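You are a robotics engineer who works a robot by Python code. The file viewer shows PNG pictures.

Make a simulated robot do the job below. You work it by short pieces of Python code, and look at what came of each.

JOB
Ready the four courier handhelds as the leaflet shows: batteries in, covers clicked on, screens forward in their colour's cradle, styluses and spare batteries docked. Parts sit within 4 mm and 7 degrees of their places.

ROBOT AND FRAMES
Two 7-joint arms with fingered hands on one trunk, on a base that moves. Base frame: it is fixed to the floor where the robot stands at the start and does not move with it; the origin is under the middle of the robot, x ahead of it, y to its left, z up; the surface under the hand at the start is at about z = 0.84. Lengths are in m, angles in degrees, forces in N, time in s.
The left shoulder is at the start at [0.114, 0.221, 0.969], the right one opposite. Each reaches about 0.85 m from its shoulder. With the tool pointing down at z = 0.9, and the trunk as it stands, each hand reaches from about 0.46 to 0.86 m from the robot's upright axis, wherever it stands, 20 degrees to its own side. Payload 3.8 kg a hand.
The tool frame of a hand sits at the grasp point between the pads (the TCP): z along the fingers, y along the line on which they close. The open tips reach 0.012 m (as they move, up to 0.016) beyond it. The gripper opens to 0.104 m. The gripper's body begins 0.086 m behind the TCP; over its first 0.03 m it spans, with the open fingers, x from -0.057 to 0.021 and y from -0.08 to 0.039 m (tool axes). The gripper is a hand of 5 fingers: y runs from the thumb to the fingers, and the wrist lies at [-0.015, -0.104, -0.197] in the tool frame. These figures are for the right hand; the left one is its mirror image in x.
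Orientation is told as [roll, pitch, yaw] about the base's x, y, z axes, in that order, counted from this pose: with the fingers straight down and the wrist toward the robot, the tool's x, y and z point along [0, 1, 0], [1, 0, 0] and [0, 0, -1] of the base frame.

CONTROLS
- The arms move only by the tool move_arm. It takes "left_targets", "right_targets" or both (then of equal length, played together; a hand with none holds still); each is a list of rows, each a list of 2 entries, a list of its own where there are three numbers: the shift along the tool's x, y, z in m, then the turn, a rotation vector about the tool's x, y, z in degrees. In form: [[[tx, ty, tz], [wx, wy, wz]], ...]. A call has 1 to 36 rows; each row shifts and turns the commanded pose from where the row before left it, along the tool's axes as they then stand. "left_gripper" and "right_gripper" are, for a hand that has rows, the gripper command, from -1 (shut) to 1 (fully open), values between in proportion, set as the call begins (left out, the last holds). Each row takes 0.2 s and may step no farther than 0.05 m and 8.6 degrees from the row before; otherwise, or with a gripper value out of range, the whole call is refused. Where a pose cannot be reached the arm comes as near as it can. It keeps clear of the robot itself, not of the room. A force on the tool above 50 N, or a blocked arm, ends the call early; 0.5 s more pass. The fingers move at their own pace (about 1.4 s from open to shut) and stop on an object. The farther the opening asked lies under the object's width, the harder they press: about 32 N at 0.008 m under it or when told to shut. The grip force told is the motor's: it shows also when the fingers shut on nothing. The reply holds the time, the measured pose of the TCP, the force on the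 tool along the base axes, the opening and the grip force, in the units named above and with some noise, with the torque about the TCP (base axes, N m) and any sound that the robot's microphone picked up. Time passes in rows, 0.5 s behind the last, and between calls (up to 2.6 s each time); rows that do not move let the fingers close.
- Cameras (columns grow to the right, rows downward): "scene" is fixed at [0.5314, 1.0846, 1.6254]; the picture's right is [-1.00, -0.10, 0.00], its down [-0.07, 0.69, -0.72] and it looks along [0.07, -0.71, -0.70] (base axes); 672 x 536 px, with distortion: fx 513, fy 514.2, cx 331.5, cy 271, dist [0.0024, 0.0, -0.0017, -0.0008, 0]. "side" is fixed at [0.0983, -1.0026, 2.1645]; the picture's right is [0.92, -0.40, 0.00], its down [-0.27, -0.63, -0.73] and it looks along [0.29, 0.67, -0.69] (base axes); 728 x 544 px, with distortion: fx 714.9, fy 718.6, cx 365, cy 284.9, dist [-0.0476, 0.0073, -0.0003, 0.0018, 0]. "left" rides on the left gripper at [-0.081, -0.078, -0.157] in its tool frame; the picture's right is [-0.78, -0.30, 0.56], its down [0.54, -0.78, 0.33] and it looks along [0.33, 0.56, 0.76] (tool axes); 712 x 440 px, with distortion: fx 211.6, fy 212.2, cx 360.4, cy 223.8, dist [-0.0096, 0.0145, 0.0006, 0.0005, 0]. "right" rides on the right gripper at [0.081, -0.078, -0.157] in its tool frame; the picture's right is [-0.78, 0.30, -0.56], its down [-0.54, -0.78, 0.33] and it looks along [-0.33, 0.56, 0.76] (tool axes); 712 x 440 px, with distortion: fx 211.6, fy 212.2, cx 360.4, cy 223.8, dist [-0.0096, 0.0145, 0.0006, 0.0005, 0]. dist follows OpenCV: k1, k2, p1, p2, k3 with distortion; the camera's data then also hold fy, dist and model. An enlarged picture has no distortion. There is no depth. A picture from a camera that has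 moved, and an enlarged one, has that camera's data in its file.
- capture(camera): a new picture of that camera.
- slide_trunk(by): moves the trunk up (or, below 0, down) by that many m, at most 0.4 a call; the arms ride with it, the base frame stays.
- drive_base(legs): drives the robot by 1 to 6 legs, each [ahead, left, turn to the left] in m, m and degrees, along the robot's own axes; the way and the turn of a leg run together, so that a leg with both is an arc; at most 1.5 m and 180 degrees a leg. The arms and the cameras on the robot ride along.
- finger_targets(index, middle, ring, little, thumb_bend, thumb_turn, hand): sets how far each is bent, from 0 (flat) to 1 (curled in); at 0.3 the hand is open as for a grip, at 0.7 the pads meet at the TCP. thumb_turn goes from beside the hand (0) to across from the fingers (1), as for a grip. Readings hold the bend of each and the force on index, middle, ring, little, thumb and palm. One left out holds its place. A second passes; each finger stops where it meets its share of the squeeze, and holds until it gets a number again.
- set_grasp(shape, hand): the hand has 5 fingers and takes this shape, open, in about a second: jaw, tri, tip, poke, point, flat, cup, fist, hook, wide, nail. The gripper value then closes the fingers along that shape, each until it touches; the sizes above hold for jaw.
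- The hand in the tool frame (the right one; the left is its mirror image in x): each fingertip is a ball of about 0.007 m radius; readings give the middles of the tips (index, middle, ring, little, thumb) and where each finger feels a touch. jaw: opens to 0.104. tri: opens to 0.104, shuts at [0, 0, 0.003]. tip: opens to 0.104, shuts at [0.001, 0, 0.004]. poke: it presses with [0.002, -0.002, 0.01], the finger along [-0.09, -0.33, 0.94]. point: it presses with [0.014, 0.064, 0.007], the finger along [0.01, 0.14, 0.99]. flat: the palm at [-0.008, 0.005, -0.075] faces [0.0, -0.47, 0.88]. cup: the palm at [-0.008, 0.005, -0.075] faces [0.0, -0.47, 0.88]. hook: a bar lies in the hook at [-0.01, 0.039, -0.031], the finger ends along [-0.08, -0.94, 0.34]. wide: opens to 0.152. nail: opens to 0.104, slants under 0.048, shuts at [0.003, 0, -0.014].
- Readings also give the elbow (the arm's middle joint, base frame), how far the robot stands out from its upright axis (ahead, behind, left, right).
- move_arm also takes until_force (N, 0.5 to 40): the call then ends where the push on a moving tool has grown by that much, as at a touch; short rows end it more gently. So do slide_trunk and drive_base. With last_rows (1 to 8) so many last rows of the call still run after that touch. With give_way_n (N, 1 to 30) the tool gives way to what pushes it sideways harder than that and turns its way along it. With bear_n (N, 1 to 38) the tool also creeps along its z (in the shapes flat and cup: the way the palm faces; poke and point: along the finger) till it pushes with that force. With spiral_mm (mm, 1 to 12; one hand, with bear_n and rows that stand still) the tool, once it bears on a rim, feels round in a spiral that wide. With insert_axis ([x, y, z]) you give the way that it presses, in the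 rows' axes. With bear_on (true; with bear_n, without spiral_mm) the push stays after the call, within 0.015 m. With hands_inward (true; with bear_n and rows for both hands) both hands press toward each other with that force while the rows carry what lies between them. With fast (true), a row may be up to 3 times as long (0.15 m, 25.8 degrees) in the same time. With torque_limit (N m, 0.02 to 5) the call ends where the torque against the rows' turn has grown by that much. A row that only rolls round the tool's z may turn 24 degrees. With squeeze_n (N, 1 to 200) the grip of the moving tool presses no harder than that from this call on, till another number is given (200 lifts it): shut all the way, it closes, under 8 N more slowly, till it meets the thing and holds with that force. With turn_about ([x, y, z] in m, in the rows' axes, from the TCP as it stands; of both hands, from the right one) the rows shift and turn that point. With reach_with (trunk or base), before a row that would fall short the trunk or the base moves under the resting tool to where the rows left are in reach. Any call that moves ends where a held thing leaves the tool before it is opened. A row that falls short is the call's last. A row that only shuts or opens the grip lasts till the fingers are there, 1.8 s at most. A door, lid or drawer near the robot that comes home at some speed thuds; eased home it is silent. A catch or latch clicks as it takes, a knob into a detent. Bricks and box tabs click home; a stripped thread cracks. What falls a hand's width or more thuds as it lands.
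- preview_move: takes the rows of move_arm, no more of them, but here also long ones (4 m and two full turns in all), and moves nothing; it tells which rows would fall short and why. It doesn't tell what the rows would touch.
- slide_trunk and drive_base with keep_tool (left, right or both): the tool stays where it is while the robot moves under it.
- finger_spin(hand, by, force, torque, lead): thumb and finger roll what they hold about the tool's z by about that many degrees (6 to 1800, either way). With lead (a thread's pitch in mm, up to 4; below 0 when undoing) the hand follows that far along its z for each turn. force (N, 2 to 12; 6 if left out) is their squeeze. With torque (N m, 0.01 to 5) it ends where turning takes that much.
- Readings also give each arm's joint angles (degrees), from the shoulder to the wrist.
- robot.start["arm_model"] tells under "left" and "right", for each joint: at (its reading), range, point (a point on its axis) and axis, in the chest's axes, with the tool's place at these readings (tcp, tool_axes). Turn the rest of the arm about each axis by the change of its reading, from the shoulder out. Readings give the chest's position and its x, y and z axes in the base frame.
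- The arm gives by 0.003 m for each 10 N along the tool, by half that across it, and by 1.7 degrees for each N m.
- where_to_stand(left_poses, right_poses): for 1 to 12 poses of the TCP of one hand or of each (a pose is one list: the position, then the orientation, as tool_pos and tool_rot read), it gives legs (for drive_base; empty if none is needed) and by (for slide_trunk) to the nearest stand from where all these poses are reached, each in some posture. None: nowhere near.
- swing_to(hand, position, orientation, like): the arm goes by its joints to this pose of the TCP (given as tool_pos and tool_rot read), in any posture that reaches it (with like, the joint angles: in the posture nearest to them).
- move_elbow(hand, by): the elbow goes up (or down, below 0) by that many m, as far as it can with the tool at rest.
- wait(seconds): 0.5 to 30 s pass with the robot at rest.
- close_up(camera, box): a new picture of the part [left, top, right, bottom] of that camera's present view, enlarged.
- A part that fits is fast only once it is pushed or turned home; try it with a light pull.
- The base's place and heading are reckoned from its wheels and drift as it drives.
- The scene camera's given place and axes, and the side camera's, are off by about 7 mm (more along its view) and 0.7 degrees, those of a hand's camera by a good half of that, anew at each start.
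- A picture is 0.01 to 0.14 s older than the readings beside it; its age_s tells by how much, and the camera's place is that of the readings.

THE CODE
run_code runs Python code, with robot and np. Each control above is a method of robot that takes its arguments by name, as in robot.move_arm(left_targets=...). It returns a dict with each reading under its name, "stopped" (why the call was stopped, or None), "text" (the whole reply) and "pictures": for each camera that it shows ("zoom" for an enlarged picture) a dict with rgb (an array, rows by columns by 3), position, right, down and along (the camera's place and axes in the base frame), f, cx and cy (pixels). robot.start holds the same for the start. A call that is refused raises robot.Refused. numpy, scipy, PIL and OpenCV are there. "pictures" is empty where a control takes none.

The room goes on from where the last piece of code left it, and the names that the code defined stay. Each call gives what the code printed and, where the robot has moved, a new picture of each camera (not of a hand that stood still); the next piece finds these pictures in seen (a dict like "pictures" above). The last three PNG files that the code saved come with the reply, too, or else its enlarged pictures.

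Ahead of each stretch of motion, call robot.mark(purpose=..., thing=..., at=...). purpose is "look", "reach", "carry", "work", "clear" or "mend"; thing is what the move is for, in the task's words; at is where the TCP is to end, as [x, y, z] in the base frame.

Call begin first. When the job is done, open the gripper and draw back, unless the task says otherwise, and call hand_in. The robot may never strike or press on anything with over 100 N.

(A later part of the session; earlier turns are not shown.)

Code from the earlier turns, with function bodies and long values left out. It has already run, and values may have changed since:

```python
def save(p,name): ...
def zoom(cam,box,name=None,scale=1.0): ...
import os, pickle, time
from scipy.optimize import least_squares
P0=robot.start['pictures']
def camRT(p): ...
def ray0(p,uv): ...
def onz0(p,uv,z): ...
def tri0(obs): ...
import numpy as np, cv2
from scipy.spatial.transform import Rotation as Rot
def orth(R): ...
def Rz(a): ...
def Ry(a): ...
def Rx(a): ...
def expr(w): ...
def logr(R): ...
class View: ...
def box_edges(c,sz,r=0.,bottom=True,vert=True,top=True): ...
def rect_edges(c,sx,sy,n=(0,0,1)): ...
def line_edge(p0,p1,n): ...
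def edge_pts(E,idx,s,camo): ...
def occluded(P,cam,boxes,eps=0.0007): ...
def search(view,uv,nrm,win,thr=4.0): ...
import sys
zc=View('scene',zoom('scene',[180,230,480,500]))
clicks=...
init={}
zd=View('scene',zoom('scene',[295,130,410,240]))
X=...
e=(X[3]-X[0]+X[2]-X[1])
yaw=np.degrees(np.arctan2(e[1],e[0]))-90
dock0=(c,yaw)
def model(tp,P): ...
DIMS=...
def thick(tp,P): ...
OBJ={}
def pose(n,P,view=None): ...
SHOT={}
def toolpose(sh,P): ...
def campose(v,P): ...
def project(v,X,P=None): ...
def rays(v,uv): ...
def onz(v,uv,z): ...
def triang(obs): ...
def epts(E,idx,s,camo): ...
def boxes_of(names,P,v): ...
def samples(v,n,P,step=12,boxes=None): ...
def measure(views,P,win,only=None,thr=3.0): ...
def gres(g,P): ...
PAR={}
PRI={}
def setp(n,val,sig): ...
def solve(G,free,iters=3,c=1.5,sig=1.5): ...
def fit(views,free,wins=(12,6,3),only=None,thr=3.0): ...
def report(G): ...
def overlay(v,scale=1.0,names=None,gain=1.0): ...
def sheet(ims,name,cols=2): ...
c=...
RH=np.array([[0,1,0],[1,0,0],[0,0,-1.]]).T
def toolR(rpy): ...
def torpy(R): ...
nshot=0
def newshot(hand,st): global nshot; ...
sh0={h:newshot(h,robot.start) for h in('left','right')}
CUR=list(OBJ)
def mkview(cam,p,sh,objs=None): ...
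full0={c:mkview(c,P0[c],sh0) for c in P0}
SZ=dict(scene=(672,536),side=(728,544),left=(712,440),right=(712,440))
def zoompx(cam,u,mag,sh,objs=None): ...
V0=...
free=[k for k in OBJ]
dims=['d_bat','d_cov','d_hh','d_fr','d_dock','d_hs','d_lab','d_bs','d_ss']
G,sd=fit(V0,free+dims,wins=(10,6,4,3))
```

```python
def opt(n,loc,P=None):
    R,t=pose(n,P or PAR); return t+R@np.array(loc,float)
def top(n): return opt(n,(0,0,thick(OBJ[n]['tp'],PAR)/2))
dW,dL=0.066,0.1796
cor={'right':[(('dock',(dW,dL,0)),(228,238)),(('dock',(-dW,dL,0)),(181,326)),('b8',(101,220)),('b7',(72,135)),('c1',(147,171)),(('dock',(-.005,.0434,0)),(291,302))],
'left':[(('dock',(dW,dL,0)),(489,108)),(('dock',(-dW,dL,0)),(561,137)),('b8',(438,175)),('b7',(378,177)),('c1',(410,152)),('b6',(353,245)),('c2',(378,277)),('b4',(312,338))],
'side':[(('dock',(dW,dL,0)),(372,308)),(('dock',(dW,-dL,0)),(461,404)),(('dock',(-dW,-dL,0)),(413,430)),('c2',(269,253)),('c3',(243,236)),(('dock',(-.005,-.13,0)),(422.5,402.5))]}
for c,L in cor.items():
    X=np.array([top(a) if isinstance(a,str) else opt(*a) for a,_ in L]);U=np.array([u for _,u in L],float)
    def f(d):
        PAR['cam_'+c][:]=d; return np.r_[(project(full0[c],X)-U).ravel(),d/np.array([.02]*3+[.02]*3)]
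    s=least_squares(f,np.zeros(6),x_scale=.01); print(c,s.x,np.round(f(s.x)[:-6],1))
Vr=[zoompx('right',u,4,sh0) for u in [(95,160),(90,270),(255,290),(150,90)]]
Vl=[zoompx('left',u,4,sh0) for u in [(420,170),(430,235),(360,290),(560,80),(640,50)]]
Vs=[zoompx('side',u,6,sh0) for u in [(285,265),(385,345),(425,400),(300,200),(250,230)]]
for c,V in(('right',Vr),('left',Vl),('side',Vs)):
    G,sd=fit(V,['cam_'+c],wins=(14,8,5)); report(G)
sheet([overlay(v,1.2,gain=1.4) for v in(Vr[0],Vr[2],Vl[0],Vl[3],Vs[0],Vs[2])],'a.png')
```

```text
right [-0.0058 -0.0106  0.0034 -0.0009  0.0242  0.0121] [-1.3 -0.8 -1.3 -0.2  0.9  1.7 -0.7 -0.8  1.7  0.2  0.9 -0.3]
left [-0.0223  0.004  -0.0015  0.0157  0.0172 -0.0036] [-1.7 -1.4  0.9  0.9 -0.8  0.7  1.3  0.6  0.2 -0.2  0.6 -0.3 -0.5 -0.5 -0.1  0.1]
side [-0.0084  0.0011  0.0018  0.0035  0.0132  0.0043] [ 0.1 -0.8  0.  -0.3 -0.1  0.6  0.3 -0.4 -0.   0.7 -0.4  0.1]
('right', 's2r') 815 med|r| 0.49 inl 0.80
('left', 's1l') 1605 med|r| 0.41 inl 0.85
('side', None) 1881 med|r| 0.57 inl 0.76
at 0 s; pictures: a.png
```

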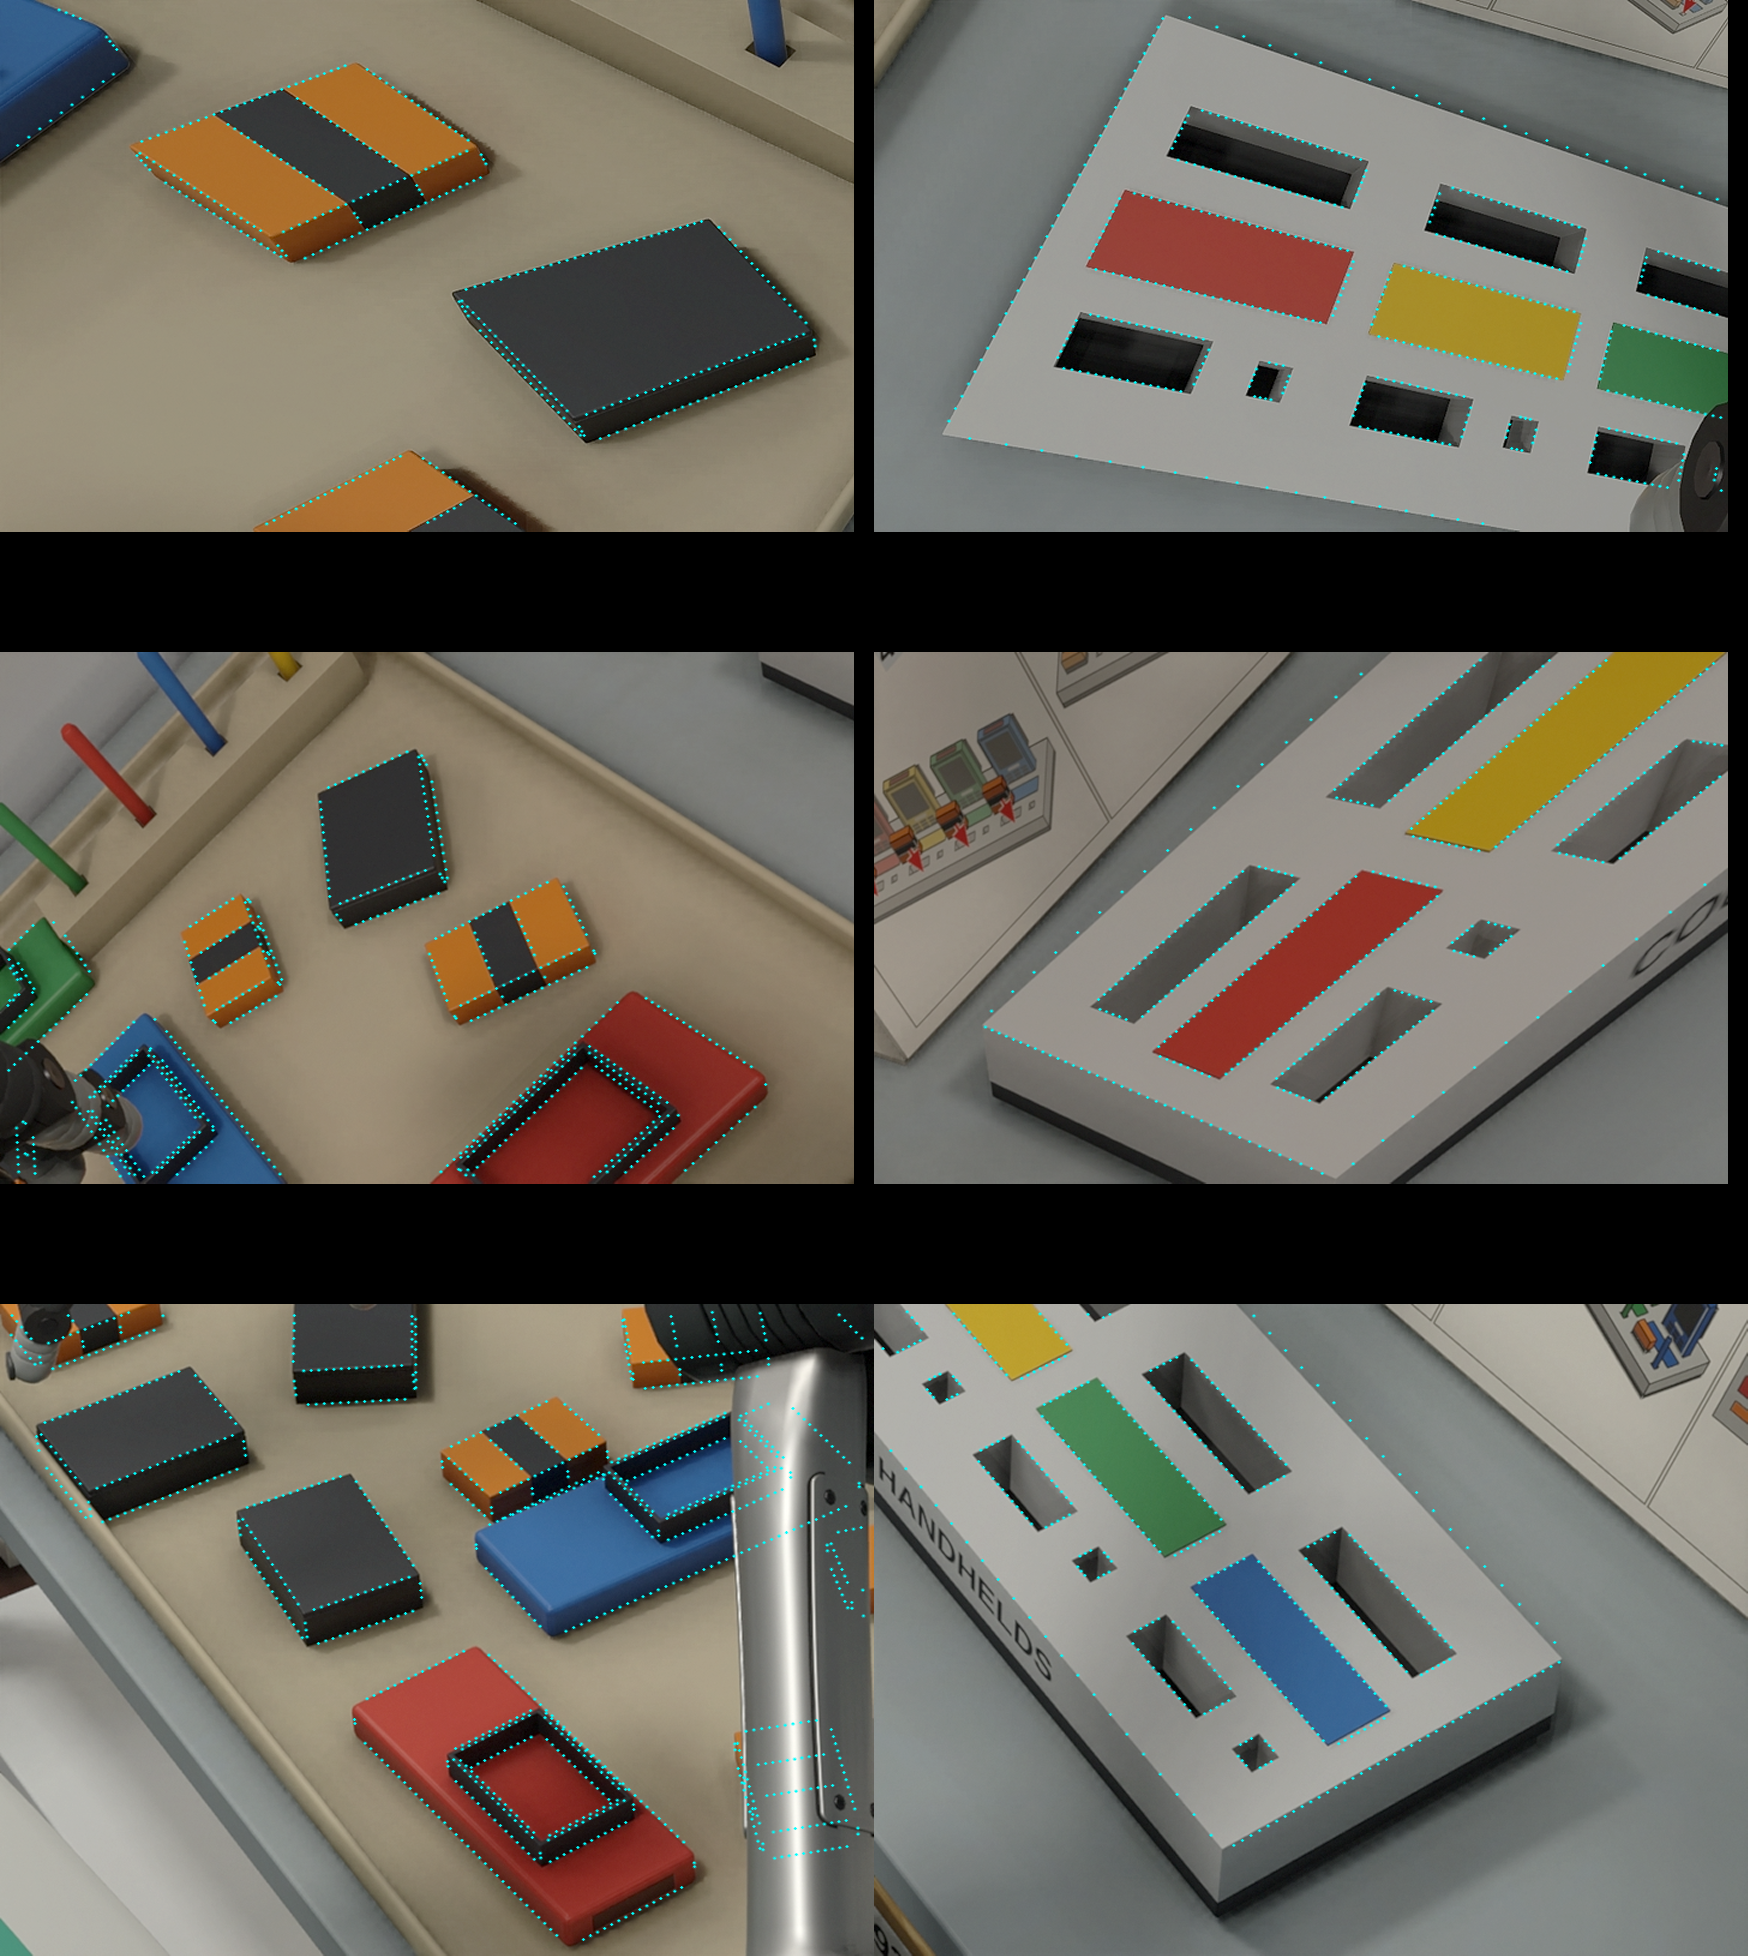

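```python
PAR['d_dock'][0]=.130; PAR['dock'][:3]-=Rz(9)@np.array([.001,0,0])
for k in('d_hs','d_lab','d_bs','d_ss'): PAR[k][0]+=.001
PAR['c3'][:2]+=[.001,0]
ALL=V0+Vr+Vl+Vs
cams=['cam_'+c for c in SZ]
FREE=free+dims+cams+['ztray']
G,sd=fit(ALL,FREE,wins=(8,5,3)); 
sd=solve(G,FREE,iters=4,c=1.2); report(G)
for k in dims+['ztray']: print(k,PAR[k]*1000,sd[k]*1000)
for k in cams: print(k,PAR[k][:3]*1000,np.degrees(PAR[k][3:]),sd[k][:3]*1000,np.degrees(sd[k][3:]))
for k in free: print(k,PAR[k][:-1],np.degrees(PAR[k][-1]).round(1))
zs=zoompx('scene',(250,280),5.5,sh0); zr=zoompx('right',(150,85),3.3,sh0); zl=zoompx('left',(365,135),5,sh0)
sheet([overlay(v,1.3,gain=1.3) for v in(zs,zr,zl)],'a.png')
```

```text
('scene', None) 3382 med|r| 0.19 inl 0.95
('right', 's2r') 823 med|r| 0.15 inl 0.96
('left', 's1l') 1532 med|r| 0.16 inl 0.97
('side', None) 1824 med|r| 0.23 inl 0.92
d_bat [56.1987 36.1864 14.1302 17.0947] [0.2137 0.1441 0.1244 0.0845]
d_cov [68.7001 48.6586 17.7948] [0.2674 0.1946 0.1398]
d_hh [145.5019  58.1691  16.3615   3.3812] [0.5347 0.2395 0.1429 0.1794]
d_fr [13.9716 61.465  41.3515 11.1155  1.8465] [0.0727 0.2349 0.1638 0.0927 0.042 ]
d_dock [130.6319 357.9917  30.      86.4576] [0.4802 1.3024 3.     0.3143]
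d_hs [30.1864  0.0645 17.3461 59.582 ] [0.1229 0.1301 0.0948 0.2581]
d_lab [-3.9185 -0.0626 24.2644 72.861 ] [0.0564 0.1234 0.1057 0.2874]
d_bs [-36.1624  13.1241  15.3935  37.5203] [0.1442 0.1343 0.0957 0.1889]
d_ss [-36.1678 -26.0778  10.3236  10.3507] [0.1638 0.17   0.1777 0.1783]
ztray [842.1382] [2.6769]
cam_scene [ 6.38   -4.483   1.5852] [-0.1712  0.061  -0.4789] [2.9898 2.4443 3.7861] [0.0229 0.097  0.0986]
cam_side [-1.7474 -0.4096 -3.1784] [-0.0783  0.4182  0.1179] [3.4007 2.2837 5.9026] [0.0275 0.0966 0.098 ]
cam_left [-2.8124  1.6292 -3.2509] [ 0.1687  0.093  -0.2221] [1.9795 1.9718 2.276 ] [0.0814 0.0595 0.1021]
cam_right [ 0.0265 -1.4876  9.9038] [0.0614 0.2198 0.2281] [2.0045 1.9224 2.2934] [0.0974 0.0932 0.1026]
dock [ 0.5908 -0.0357  0.8785] 9.4
b1 [0.7284 0.684 ] -167.0
b2 [0.6525 0.6529] 73.6
b3 [0.5323 0.7076] 55.4
b4 [0.4143 0.6676] -170.4
b5 [0.6406 0.5487] 166.0
b6 [0.5509 0.5062] -165.8
b7 [0.6674 0.3874] 173.2
b8 [0.5792 0.2861] 79.1
c1 [0.6704 0.3002] 159.8
c2 [0.4596 0.4772] 94.6
c3 [0.4129 0.5735] -170.5
c4 [0.5136 0.6081] 71.3
red [0.4843 0.3235] 284.3
blue [0.5912 0.4494] 11.3
green [0.7352 0.5349] 278.9
yellow [0.6866 0.7403] 9.7
at 0 s; pictures: a.png
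```

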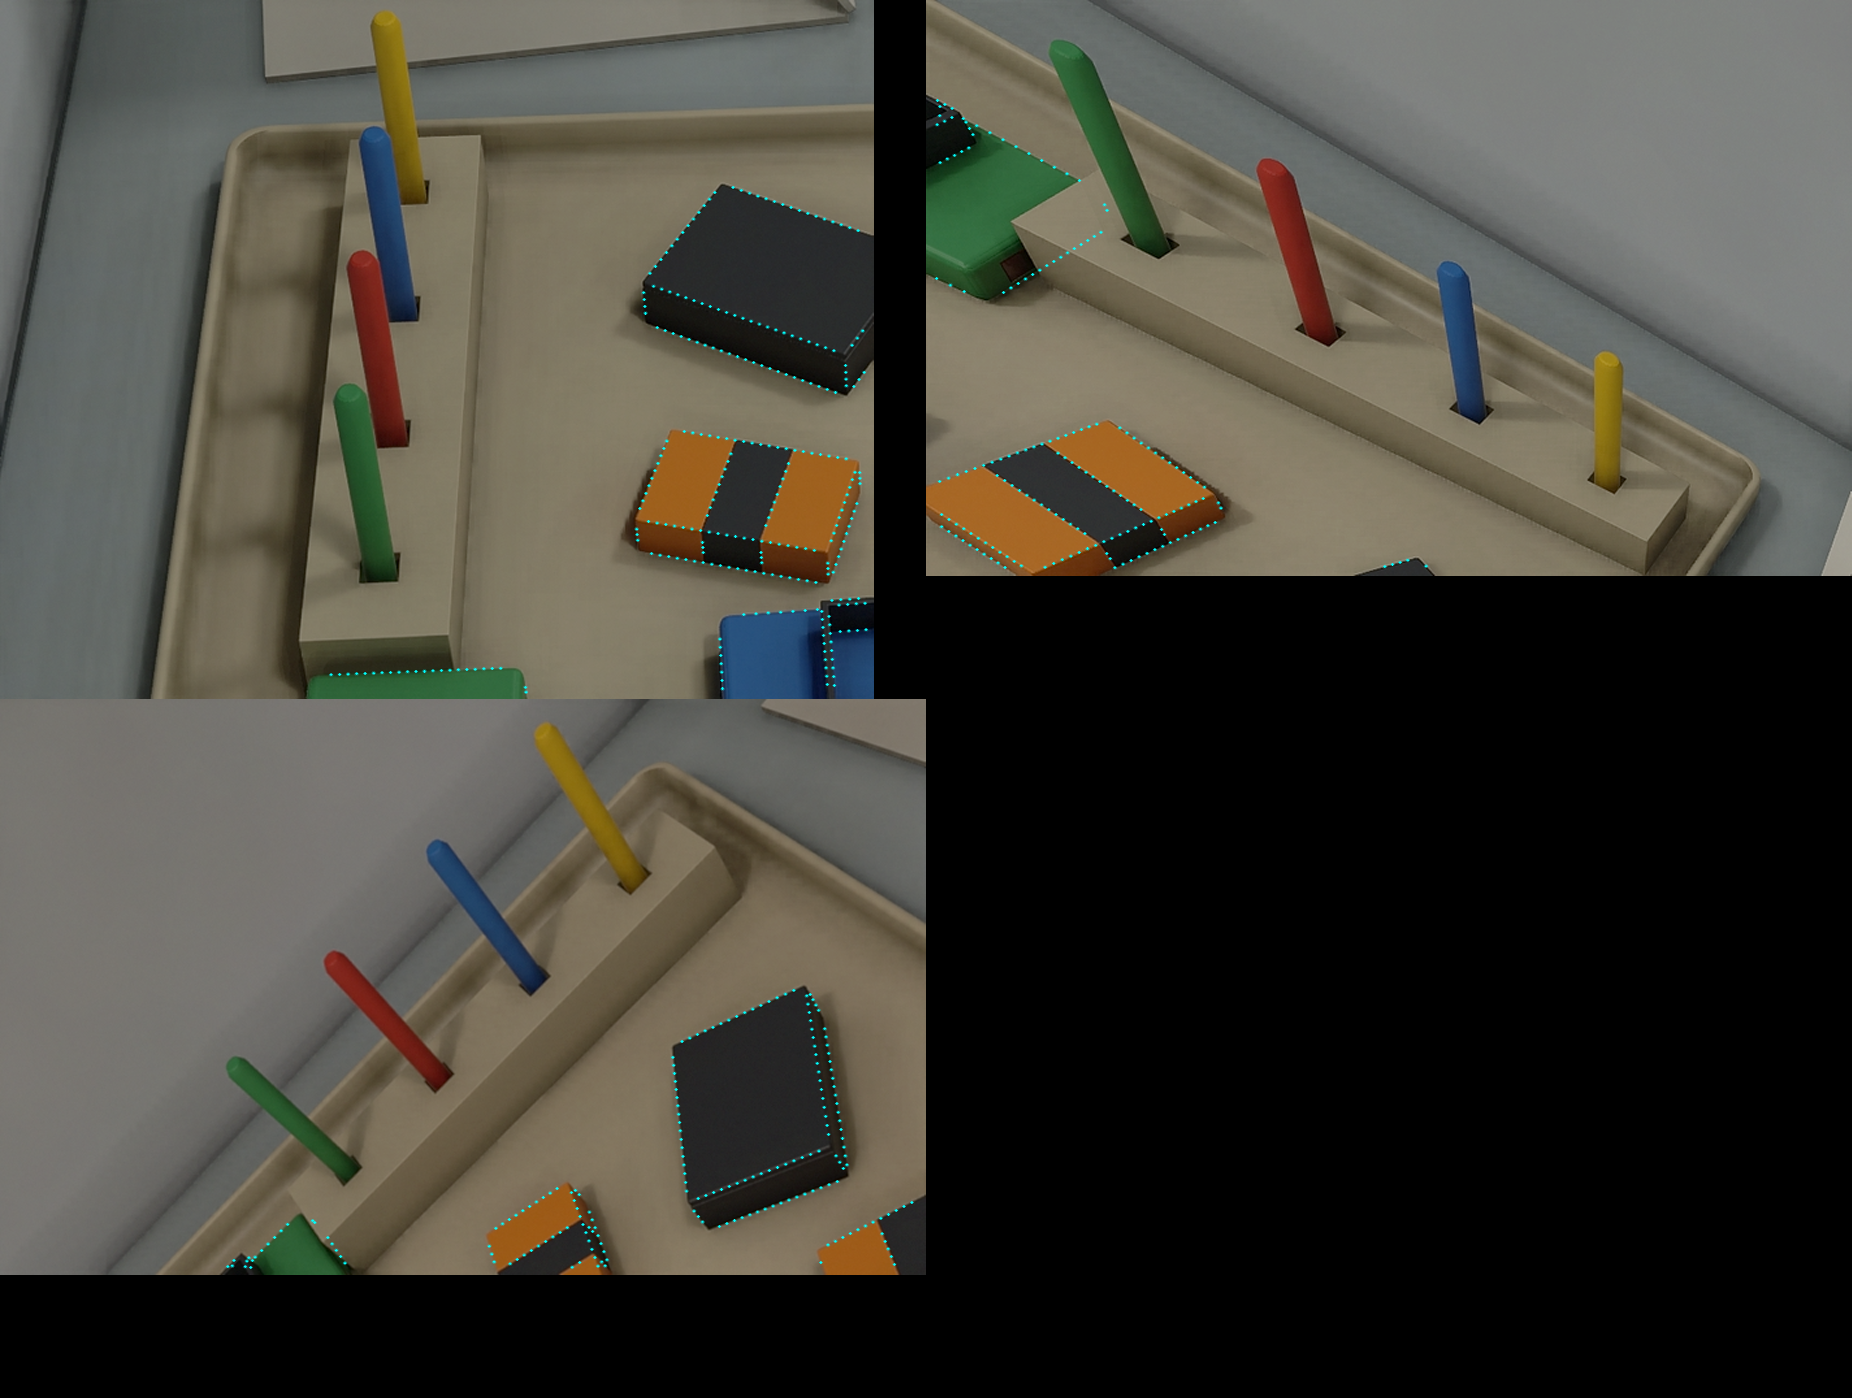

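```python
def q(u,ox=0,oy=0): return ((u[0]-ox+.5)/1.3-.5,(u[1]-oy+.5)/1.3-.5)
holes=[((411,192),(1606,482),(634,880)),((401,309),(1471,410),(534,982)),((391,434),(1320,332),(438,1078)),((379,568),(1150,243),(345,1170))]
tops=[((385,18),(1608,358),(544,731)),((373,134),(1450,268),(436,847)),((362,259),(1271,165),(333,958)),((348,392),(1063,48),(234,1064))]
Hh=[];Tt=[]
for L,O in((holes,Hh),(tops,Tt)):
    for a,b,c in L:
        x,e=triang([(zs,q(a)),(zr,q(b,926,0)),(zl,q(c,0,699))]); print(x,e); O.append(x)
Hh=np.array(Hh);Tt=np.array(Tt)
print('corner',triang([(zs,q((481,135))),(zr,q((1646,538),926,0)),(zl,q((714,847),0,699))]))
e=Hh[3]-Hh[0]; setp('d_hold',[.038,.2,.025,np.linalg.norm(e)/3,.0104],.004); OBJ['hold']=dict(tp='hold',mode='level'); setp('hold',np.r_[Hh.mean(0),np.arctan2(e[1],e[0])-np.pi/2],1)
setp('d_sty',[.0045,.06],[.001,1e-5])
for k,t in zip(('sy','sb','sr','sg'),Tt):
    OBJ[k]=dict(tp='sty',mode='free',R0=np.eye(3)); setp(k,np.r_[t,0,0,0],[.01,.01,.0002,.1,.1,.001])
CUR=list(OBJ)
for v in ALL+[zs,zr,zl]+list(full0.values()): v.objs=list(CUR)
st4=['hold','sy','sb','sr','sg']
G,sd=fit([zs,zr,zl],st4+['d_hold','d_sty'],wins=(14,8,4,3),only=st4); report(G)
for k in st4+['d_hold','d_sty']: print(k,PAR[k])
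za=zoompx('scene',(215,95),3,sh0); zb=zoompx('side',(620,200),3,sh0); zc2=zoompx('scene',(430,470),6,sh0)
sheet([overlay(v,1.3,gain=1.3) for v in(zs,za,zb,zc2)],'a.png')
```

```text
[0.7848 0.2886 0.8679] [0.0005, 0.0007, 0.0004]
[0.7769 0.3385 0.868 ] [0.0003, 0.0003, 0.0002]
[0.7688 0.3881 0.8682] [0.0001, 0.0005, 0.0004]
[0.761  0.438  0.8684] [0.0, 0.0008, 0.0008]
[0.7851 0.2887 0.9373] [0.0001, 0.0004, 0.0005]
[0.777  0.3383 0.9373] [0.0003, 0.0006, 0.0007]
[0.7689 0.3879 0.9373] [0.0002, 0.0007, 0.0007]
[0.7608 0.4376 0.9374] [0.0004, 0.0006, 0.0006]
corner (array([0.7696, 0.2614, 0.8687]), [0.0003, 0.0007, 0.0005])
('scene', None) 126 med|r| 0.10 inl 1.00
('right', 's2r') 94 med|r| 0.19 inl 1.00
('left', 's1l') 134 med|r| 0.18 inl 0.99
hold [0.7731 0.3632 0.8683 0.1616]
sy [ 0.7853  0.2887  0.9373  0.0011 -0.0009  0.    ]
sb [ 0.7767  0.3383  0.9373  0.0012 -0.0095  0.    ]
sr [ 0.7687  0.3879  0.9373  0.0022 -0.0088  0.    ]
sg [ 0.7604  0.4372  0.9374  0.0071 -0.0145 -0.    ]
d_hold [0.0402 0.2009 0.025  0.0503 0.0107]
d_sty [0.0042 0.06  ]
at 0 s; pictures: a.png
```

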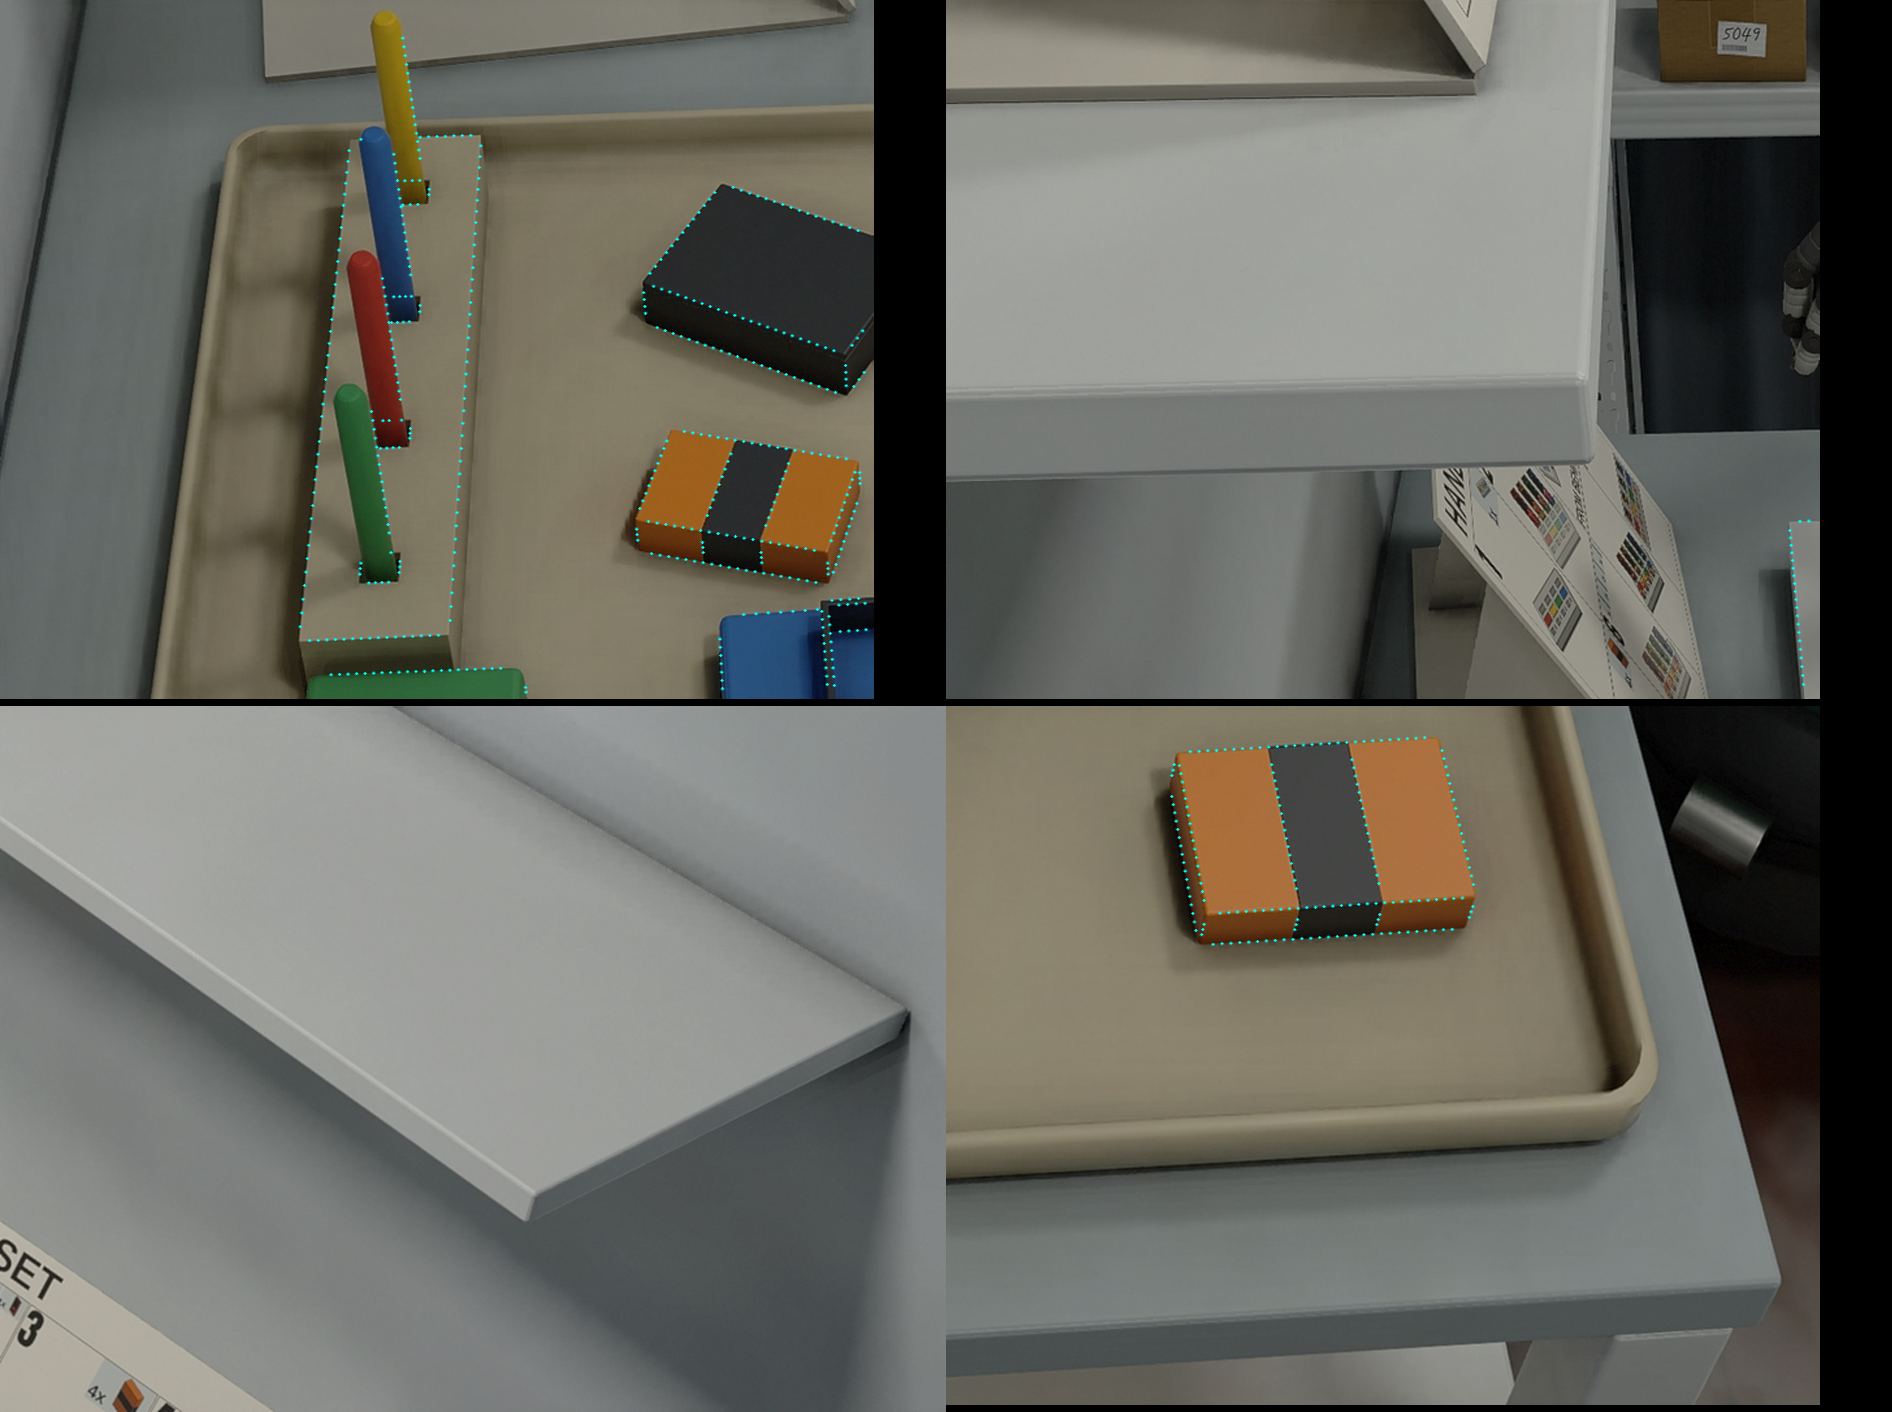

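```python
src=open('/workdir/fit.py').read().replace("B=[((0,0,-L/2),(2*r,2*r,L))]","B=[((0,0,-L/2),(1.4*r,1.4*r,L))]"); open('/workdir/fit.py','w').write(src)
exec(src[:src.index('DIMS=')])
TY=np.degrees(PAR['dock'][3]); RT=Rz(TY)
for z in(1.3,1.35,1.4,1.45):
    print(z,onz(za,q((1583,375),946,0),z)@RT,onz(zb,q((533,1195),0,706),z)@RT,onz(zb,q((908,1012),0,706),z)@RT)
F=full0
print('table',onz(F['scene'],[(148,520),(481,499),(380,115),(222,120)],0.838)@RT)
print('side table',onz(F['side'],[(620,421),(445,533),(200,216)],0.838)@RT)
for a in ([(F['right'],(299,42)),(F['side'],(434,207))],[(F['right'],(486,180)),(F['side'],(571,303))],[(F['right'],(236,222)),(F['side'],(385,310)),(F['scene'],(307,232))]):
    x,e=triang(a); print('leaflet',x,x@RT,e)
print(onz(F['side'],[(506,413)],0.842),onz(F['side'],[(506,413)],0.842)@RT)
x,e=triang([(zs,q((237,136))),(zr,q((1755,470),926,0)),(zl,q((660,768),0,699))]); print('rim',x,x@RT,e)
print('rim pts',onz(F['scene'],[(190,440),(330,485),(441,350),(320,246)],x[2])@RT)
for k in OBJ: R,t=pose(k,PAR); print(k,t@RT,round(np.degrees(np.arctan2(R[1,0],R[0,0]))-TY,1))
```

```text
1.3 [[0.7388 0.3135 1.3   ]] [[ 0.9186 -0.3946  1.3   ]] [[ 1.2067 -0.3968  1.3   ]]
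1.35 [[0.732  0.4152 1.35  ]] [[ 0.8617 -0.4299  1.35  ]] [[ 1.1331 -0.4319  1.35  ]]
1.4 [[0.7251 0.517  1.4   ]] [[ 0.8048 -0.4652  1.4   ]] [[ 1.0596 -0.467   1.4   ]]
1.45 [[0.7183 0.6187 1.45  ]] [[ 0.7478 -0.5004  1.45  ]] [[ 0.9861 -0.5022  1.45  ]]
table [[ 0.9395  0.6821  0.838 ]
 [ 0.4424  0.6822  0.838 ]
 [ 0.4394 -0.5195  0.838 ]
 [ 0.9367 -0.5116  0.838 ]]
side table [[ 0.939  -0.5235  0.838 ]
 [ 0.4419 -0.5207  0.838 ]
 [ 0.4424  0.682   0.838 ]]
leaflet [0.811  0.1998 1.1051] [0.8327 0.0653 1.1051] [0.0004, 0.0004]
leaflet [ 0.9239 -0.2062  1.1046] [ 0.8781 -0.3537  1.1046] [0.0, 0.0]
leaflet [0.6692 0.1604 0.8441] [0.6864 0.0494 0.8441] [0.0009, 0.0012, 0.0016]
[[ 0.7843 -0.2426  0.842 ]] [[ 0.7344 -0.3668  0.842 ]]
rim [0.8479 0.2568 0.8554] [0.8784 0.1155 0.8554] [0.0013, 0.0015, 0.0018]
rim pts [[0.8905 0.5683 0.8554]
 [0.6704 0.6543 0.8554]
 [0.4488 0.4155 0.8554]
 [0.6601 0.1128 0.8554]]
dock [ 0.5771 -0.1312  0.8785] 0.0
b1 [0.8299 0.5565 0.8492] -176.4
b2 [0.75   0.5382 0.8492] 64.2
b3 [0.6403 0.6117 0.8492] 46.0
b4 [0.5173 0.5913 0.8492] -179.7
b5 [0.7213 0.4372 0.8492] 156.6
b6 [0.6259 0.4099 0.8492] -175.2
b7 [0.7215 0.2738 0.8492] 163.8
b8 [0.618  0.1881 0.8492] 69.8
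c1 [0.7103 0.1873 0.851 ] 150.4
c2 [0.531  0.3961 0.851 ] 85.2
c3 [0.5007 0.4987 0.851 ] -179.8
c4 [0.6057 0.5165 0.851 ] 61.9
red [0.5304 0.2405 0.8503] -85.1
blue [0.6564 0.3473 0.8503] 1.9
green [0.8124 0.4082 0.8503] -90.4
yellow [0.7978 0.6188 0.8503] 0.3
hold [0.8219 0.2326 0.8683] -0.1
sy [0.8218 0.1572 0.9373] -9.4
sb [0.8214 0.2075 0.9373] -9.4
sr [0.8215 0.2577 0.9373] -9.4
sg [0.8213 0.3078 0.9374] -9.4
at 0 s; pictures: none, as the robot has not moved
```

```python
open('/workdir/kin.py','w').write(r'''
AM=robot.start['arm_model']; KIN={}
for h in('left','right'):
    m=AM[h]; ax=np.array(m['axis'],float); ax/=np.linalg.norm(ax,axis=1)[:,None]
    KIN[h]=dict(q0=np.radians(m['at']),rng=np.radians(m['range']),pt=np.array(m['point'],float),ax=ax,tcp=np.array(m['tcp'],float),R=orth(np.array(m['tool_axes'],float).T))
def fk(h,q,full=False):
    K=KIN[h]; R=np.eye(3);t=np.zeros(3);pts=[];axs=[]
    for i in range(7):
        pts.append(R@K['pt'][i]+t);axs.append(R@K['ax'][i])
        Ri=expr(K['ax'][i]*(q[i]-K['q0'][i])); t=t+R@(K['pt'][i]-Ri@K['pt'][i]); R=R@Ri
    return R@K['R'],R@K['tcp']+t,np.array(pts),np.array(axs)
def ik(h,Rt,pt,q,iters=60,center=0.05):
    K=KIN[h];q=np.array(q,float);lo,hi=K['rng'].T;mid=(lo+hi)/2;hw=(hi-lo)/2
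    for it in range(iters):
        R,p,P,A=fk(h,q); e=np.r_[pt-p,0.25*cv2.Rodrigues(Rt@R.T)[0].ravel()]
        J=np.r_[np.cross(A,p-P).T,0.25*A.T]; u=(q-mid)/hw
        Wi=np.ones(7)
        for k in range(2):
            Jw=J*Wi; Jp=(Jw.T)@np.linalg.inv(Jw@J.T+1e-4*np.eye(6))
            g=-center*Wi*u**5*4 if it<iters-8 else np.zeros(7)
            dq=Jp@e+(g-Jp@(J@g)); sat=((q<=lo+1e-6)&(dq<0))|((q>=hi-1e-6)&(dq>0))
            if not sat.any(): break
            Wi[sat]=0
        n=abs(dq).max(); q=np.clip(q+dq*min(1,0.35/(n+1e-12)),lo,hi)
        if n<2e-4 and np.linalg.norm(e)<2e-4: break
    R,p,P,A=fk(h,q); err=np.linalg.norm(np.r_[pt-p,0.25*cv2.Rodrigues(Rt@R.T)[0].ravel()])
    return q,err,np.degrees(np.minimum(q-lo,hi-q).min()),P
def chest(st): return orth(np.array(st['chest axes'],float).T),np.array(st['chest position'],float)
''')
exec(open('/workdir/kin.py').read())
for h in KIN:
    Rc,tc=chest(robot.start); R,p,P,A=fk(h,KIN[h]['q0']); print(h,(P@Rc.T+tc).round(3).tolist(),Rc@p+tc, np.linalg.norm(P[3]-P[1]),np.linalg.norm(P[5]-P[3]))
for z in(0.1,0.2,0.3): print(z,onz(F['scene'],[(447,330),(449,370),(470,420),(500,430)],z)@RT)
print(triang([(F['scene'],(502,385)),(F['left'],(680,404))]))
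print(onz(F['left'],[(583,365),(590,340),(600,400),(566,370),(583,337)],0.17)@RT)
r=robot.where_to_stand(left_poses=[[0.70,0.742,0.868,0,0,99]],right_poses=[[0.64,-0.16,0.98,0,0,9]]); print(r)
r=robot.preview_move(left_targets=[[[0.1,0.2,0.15],[0,0,-30]],[[0.1,0.2,0.0],[0,0,-30]]]); print(r)
zz=zoompx('side',(200,380),2,sh0); zy=zoompx('scene',(540,300),1.6,sh0)
sheet([zz.rgb,zy.rgb],'a.png')
```

```text
left [[0.114, 0.153, 0.97], [0.114, 0.222, 0.97], [0.115, 0.309, 0.968], [0.132, 0.514, 0.987], [0.19, 0.499, 1.078], [0.299, 0.409, 1.251], [0.332, 0.409, 1.207]] [0.4034 0.394  1.0536] 0.29351853433812314 0.3293696100128244
right [[0.114, -0.152, 0.97], [0.114, -0.221, 0.97], [0.19, -0.229, 1.013], [0.364, -0.222, 1.125], [0.418, -0.156, 1.192], [0.483, 0.016, 1.319], [0.516, 0.016, 1.275]] [0.5869 0.0312 1.1213] 0.2935295044795327 0.3293009262058034
0.1 [[ 0.1657 -0.2285  0.1   ]
 [ 0.1992 -0.0482  0.1   ]
 [ 0.1744  0.1498  0.1   ]
 [ 0.0862  0.191   0.1   ]]
0.2 [[ 0.2003 -0.1494  0.2   ]
 [ 0.2316  0.0191  0.2   ]
 [ 0.2084  0.2042  0.2   ]
 [ 0.126   0.2426  0.2   ]]
0.3 [[ 0.2349 -0.0703  0.3   ]
 [ 0.264   0.0864  0.3   ]
 [ 0.2424  0.2585  0.3   ]
 [ 0.1658  0.2943  0.3   ]]
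(array([0.0738, 0.1313, 0.2491]), [0.0005, 0.0005])
[[0.1902 0.202  0.17  ]
 [0.231  0.1335 0.17  ]
 [0.1176 0.2382 0.17  ]
 [0.1959 0.2495 0.17  ]
 [0.2436 0.1411 0.17  ]]
{'stopped': None, 'text': 'legs: [[0.075, 0.225, 0.0], [0.0, 0.0, -15.0]]\nby: 0.0', 'legs': [[0.075, 0.225, 0.0], [0.0, 0.0, -15.0]], 'by': 0.0, 'pictures': {}}
{'stopped': None, 'text': 'left hand would fall short: row 2 (row 2: the arm is stretched; short by 0.056 m and 8.0 degrees; no clear posture reaches the last pose from here; it does with the base 0.2 m ahead and 0.0 to the left; with reach_with the robot looks for a place from which the rows are in reach)\nleft fingertips at the last pose, as now bent (base frame): [[0.761, 0.727, 0.9], [0.746, 0.737, 0.899], [0.732, 0.746, 0.903], [0.718, 0.751, 0.922], [0.697, 0.629, 0.901]]', 'left hand would fall short': 'row 2 (row 2: the arm is stretched; short by 0.056 m and 8.0 degrees; no clear posture reaches the last pose from here; it does with the base 0.2 m ahead and 0.0 to the left; with reach_with the robot looks for a place from which the rows are in reach)', 'left fingertips at the last pose, as now bent (base frame)': [[0.761, 0.727, 0.9], [0.746, 0.737, 0.899], [0.732, 0.746, 0.903], [0.718, 0.751, 0.922], [0.697, 0.629, 0.901]], 'pictures': {}}
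at 0 s; pictures: scene, side, a.png
```

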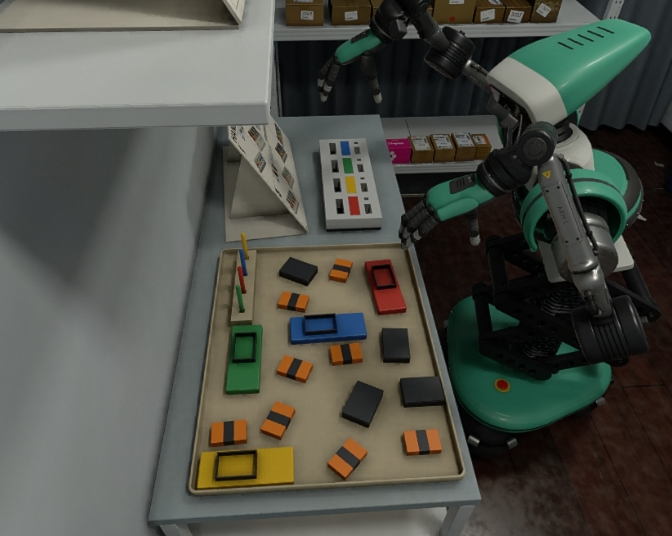

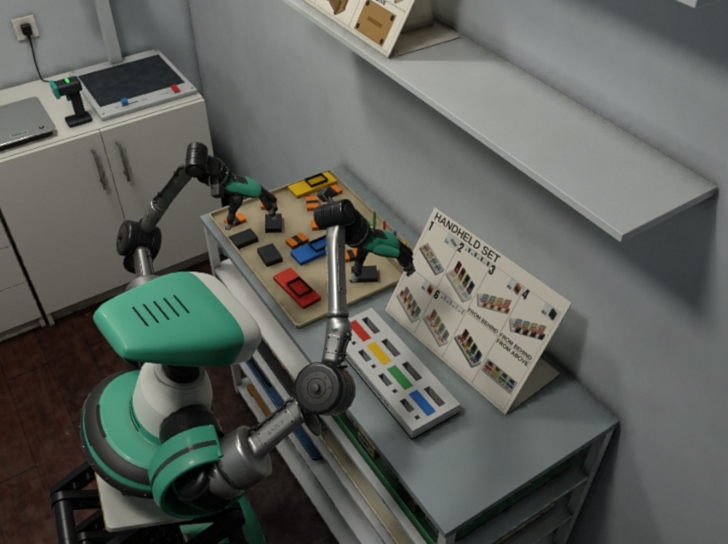

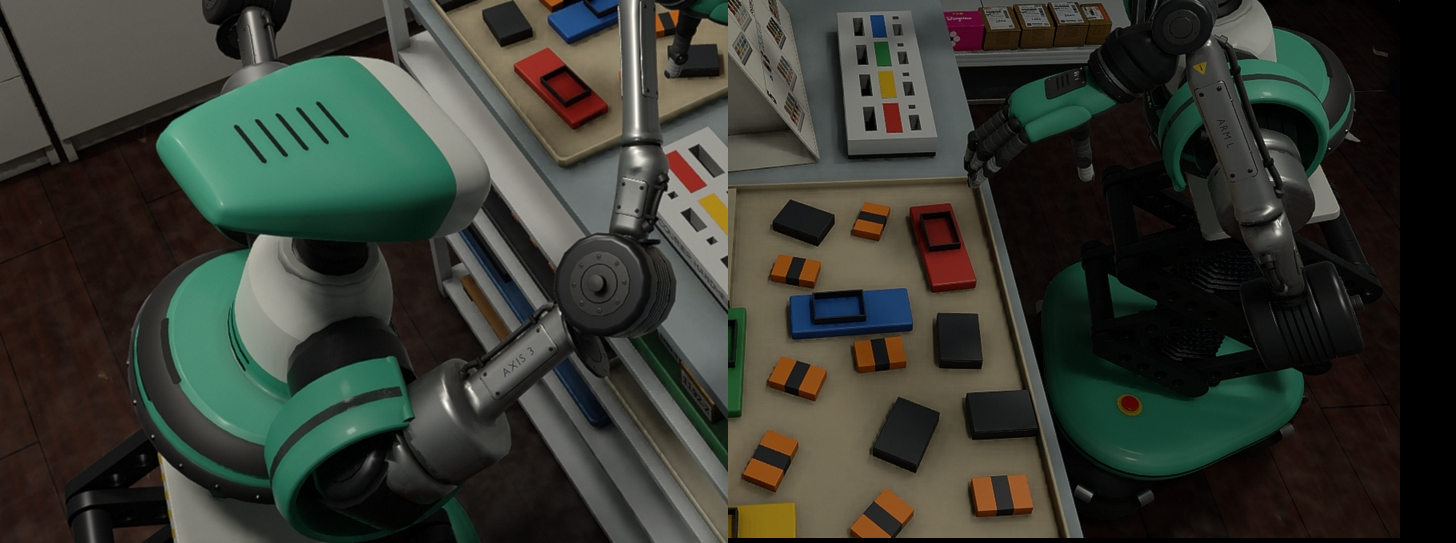

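```python
Rc0,tc0=chest(robot.start)
def T(n): R,t=pose(n,PAR); return t@RT,np.degrees(np.arctan2(R[1,0],R[0,0]))-TY
def down(yaw): return Rz(yaw)@RH
def tiltpick(e,a,hand='right'):
    ev=Rz(e)@np.array([1.,0,0]); Z=np.array([0,0,1.]); s,c=np.sin(np.radians(a)),np.cos(np.radians(a))
    z=s*ev-c*Z; x=(-c*ev-s*Z)*(1 if hand=='right' else -1); return np.c_[x,np.cross(z,x),z]
def frompitch(b,side):   # hand leaning toward the robot by b, y axis = side*Y
    s,c=np.sin(np.radians(b)),np.cos(np.radians(b)); z=np.array([s,0,-c]); y=np.array([0,side,0.]); return np.c_[np.cross(y,z),y,z]
def swivels(h,Rt,pt):
    # analytic-ish: all elbow places round the shoulder-wrist line, by IK from several seeds
    out=[]
    for s in SEEDS[h]:
        q,err,mg,P=ik(h,Rt,pt,s,iters=40)
        if err<1e-3: out.append((mg,q,P))
    return out
base=[[34,88,45,115,97,-109,25],[60,60,20,80,90,-70,0],[80,30,10,60,120,-60,60],[40,40,20,80,60,-60,-80],[100,20,60,60,60,-80,120]]
SEEDS=dict(left=np.radians(base))
print(KIN['left']['ax'].round(2).tolist())
# mirror seeds for right: find sign pattern
ql=KIN['left']['q0']; Rl,pl,Pl,_=fk('left',ql); M=np.diag([1,-1,1.]); Rm=M@Rl@np.diag([-1,1,1.]); pm=M@pl
import itertools
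for sg in itertools.product((1,-1),repeat=7):
    R,p,P,_=fk('right',ql*np.array(sg))
    if np.linalg.norm(p-pm)<.01 and np.linalg.norm(R-Rm)<.05: print('mirror',sg); SG=np.array(sg)
```

```text
[[0.0, -1.0, -0.0], [0.83, 0.0, 0.55], [-0.02, -1.0, 0.02], [0.98, -0.02, -0.19], [-0.17, 0.4, -0.9], [-0.22, -0.9, -0.36], [-0.85, 0.0, 0.52]]
mirror (1, 1, 1, 1, 1, 1, 1)
at 0 s; pictures: none, as the robot has not moved
```

```python
SEEDS['right']=SEEDS['left']
KP=[]
for b in('b1','b2','b3','b4'):
    t,y=T(b); y=(y+90)%180-90
    for yy in (y+90,y-90,y): KP.append(('left',f'{b} yaw{yy:.0f}',down(yy),t))
for c in('c1','c2','c3','c4'):
    t,y=T(c); y=(y+90+90)%180-90; KP.append(('left',f'{c} yaw{y:.0f}',down(y),t))
for hname in('red','blue','green','yellow'):
    t=opt(hname,(.014,0,.018))@RT; y=(T(hname)[1]+90+180)%360-180; KP.append(('left',f'{hname} yaw{y:.0f}',down(y),t))
dk=T('dock')[0]
for i in(0,3):
    Y=dk[1]+(1.5-i)*.086
    KP.append(('right',f'slot{i}',down(0),np.array([dk[0]+.03,Y,1.02])))
    KP.append(('right',f'spare{i}',frompitch(45,-1),np.array([dk[0]-.036,Y+.013,.90])))
    KP.append(('right',f'styh{i}',down(0),np.array([dk[0]-.036,Y-.026,.97])))
for b in('b5','b6','b7','b8'):
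    t,y=T(b); y=(y+90)%180-90; KP.append(('right',f'{b} e{y:.0f}',tiltpick(y,45),t))
for s in('sy','sg'): KP.append(('right',s,down(0),T(s)[0]+[0,0,.03]))
def evalstand(X,Y,hd,KP,dz=0):
    Rb=Rz(hd); Rc=Rb@Rc0; tc=np.array([X,Y,dz])+Rb@tc0; out=[]
    for h,n,R,t in KP:
        S=swivels(h,Rc.T@R,Rc.T@(t-tc))
        if not S: out.append(n+':--'); continue
        mg,q,P=max(S,key=lambda a:a[0]); el=Rc@P[3]+tc; out.append(f'{n}:m{mg:.0f} j4 {np.degrees(q[3]):.0f} ez{el[2]:.2f}')
    return out
t0=time.time()
for st in((.11,.2,0),(.12,.26,-8)):
    print(st); print(' | '.join(evalstand(*st,KP)))
print(time.time()-t0)
```

```text
(0.11, 0.2, 0)
b1 yaw94:m11 j4 40 ez0.94 | b1 yaw-86:-- | b1 yaw4:m37 j4 76 ez0.93 | b2 yaw154:-- | b2 yaw-26:m36 j4 91 ez0.91 | b2 yaw64:m11 j4 92 ez1.10 | b3 yaw136:m7 j4 85 ez1.13 | b3 yaw-44:m43 j4 98 ez0.98 | b3 yaw46:m24 j4 120 ez1.08 | b4 yaw90:m9 j4 135 ez1.15 | b4 yaw-90:m22 j4 107 ez0.98 | b4 yaw0:m5 j4 139 ez0.86 | c1 yaw60:m10 j4 73 ez1.08 | c2 yaw-5:-- | c3 yaw-90:m22 j4 122 ez1.00 | c4 yaw-28:m20 j4 124 ez0.91 | red yaw5:m9 j4 135 ez1.08 | blue yaw92:m5 j4 90 ez1.12 | green yaw-0:m32 j4 86 ez0.95 | yellow yaw90:m14 j4 49 ez0.93 | slot0:m24 j4 118 ez1.14 | spare0:-- | styh0:m8 j4 136 ez1.00 | slot3:m32 j4 98 ez1.05 | spare3:-- | styh3:m14 j4 110 ez0.92 | b5 e-23:m10 j4 73 ez0.95 | b6 e5:m28 j4 105 ez0.90 | b7 e-16:m36 j4 108 ez0.89 | b8 e70:m25 j4 98 ez0.86 | sy:m27 j4 65 ez1.03 | sg:m7 j4 29 ez1.06
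(0.12, 0.26, -8)
b1 yaw94:m10 j4 62 ez0.90 | b1 yaw-86:m11 j4 32 ez0.97 | b1 yaw4:m35 j4 91 ez0.93 | b2 yaw154:m0 j4 54 ez1.09 | b2 yaw-26:m39 j4 105 ez1.05 | b2 yaw64:m16 j4 103 ez1.11 | b3 yaw136:m8 j4 98 ez1.16 | b3 yaw-44:m29 j4 112 ez0.89 | b3 yaw46:m10 j4 131 ez0.95 | b4 yaw90:m0 j4 144 ez0.76 | b4 yaw-90:m24 j4 120 ez1.01 | b4 yaw0:-- | c1 yaw60:m8 j4 74 ez1.09 | c2 yaw-5:-- | c3 yaw-90:m10 j4 134 ez0.88 | c4 yaw-28:m9 j4 135 ez0.87 | red yaw5:m10 j4 134 ez1.10 | blue yaw92:m4 j4 95 ez1.13 | green yaw-0:m28 j4 97 ez0.95 | yellow yaw90:m13 j4 69 ez0.90 | slot0:m23 j4 113 ez1.13 | spare0:-- | styh0:m13 j4 131 ez0.99 | slot3:m38 j4 87 ez1.07 | spare3:m2 j4 142 ez0.73 | styh3:m37 j4 99 ez1.02 | b5 e-23:m11 j4 80 ez0.95 | b6 e5:m29 j4 110 ez0.89 | b7 e-16:m35 j4 109 ez0.88 | b8 e70:m20 j4 93 ez0.87 | sy:m33 j4 62 ez1.05 | sg:m7 j4 33 ez1.06
4.889188766479492
at 0 s; pictures: none, as the robot has not moved
```

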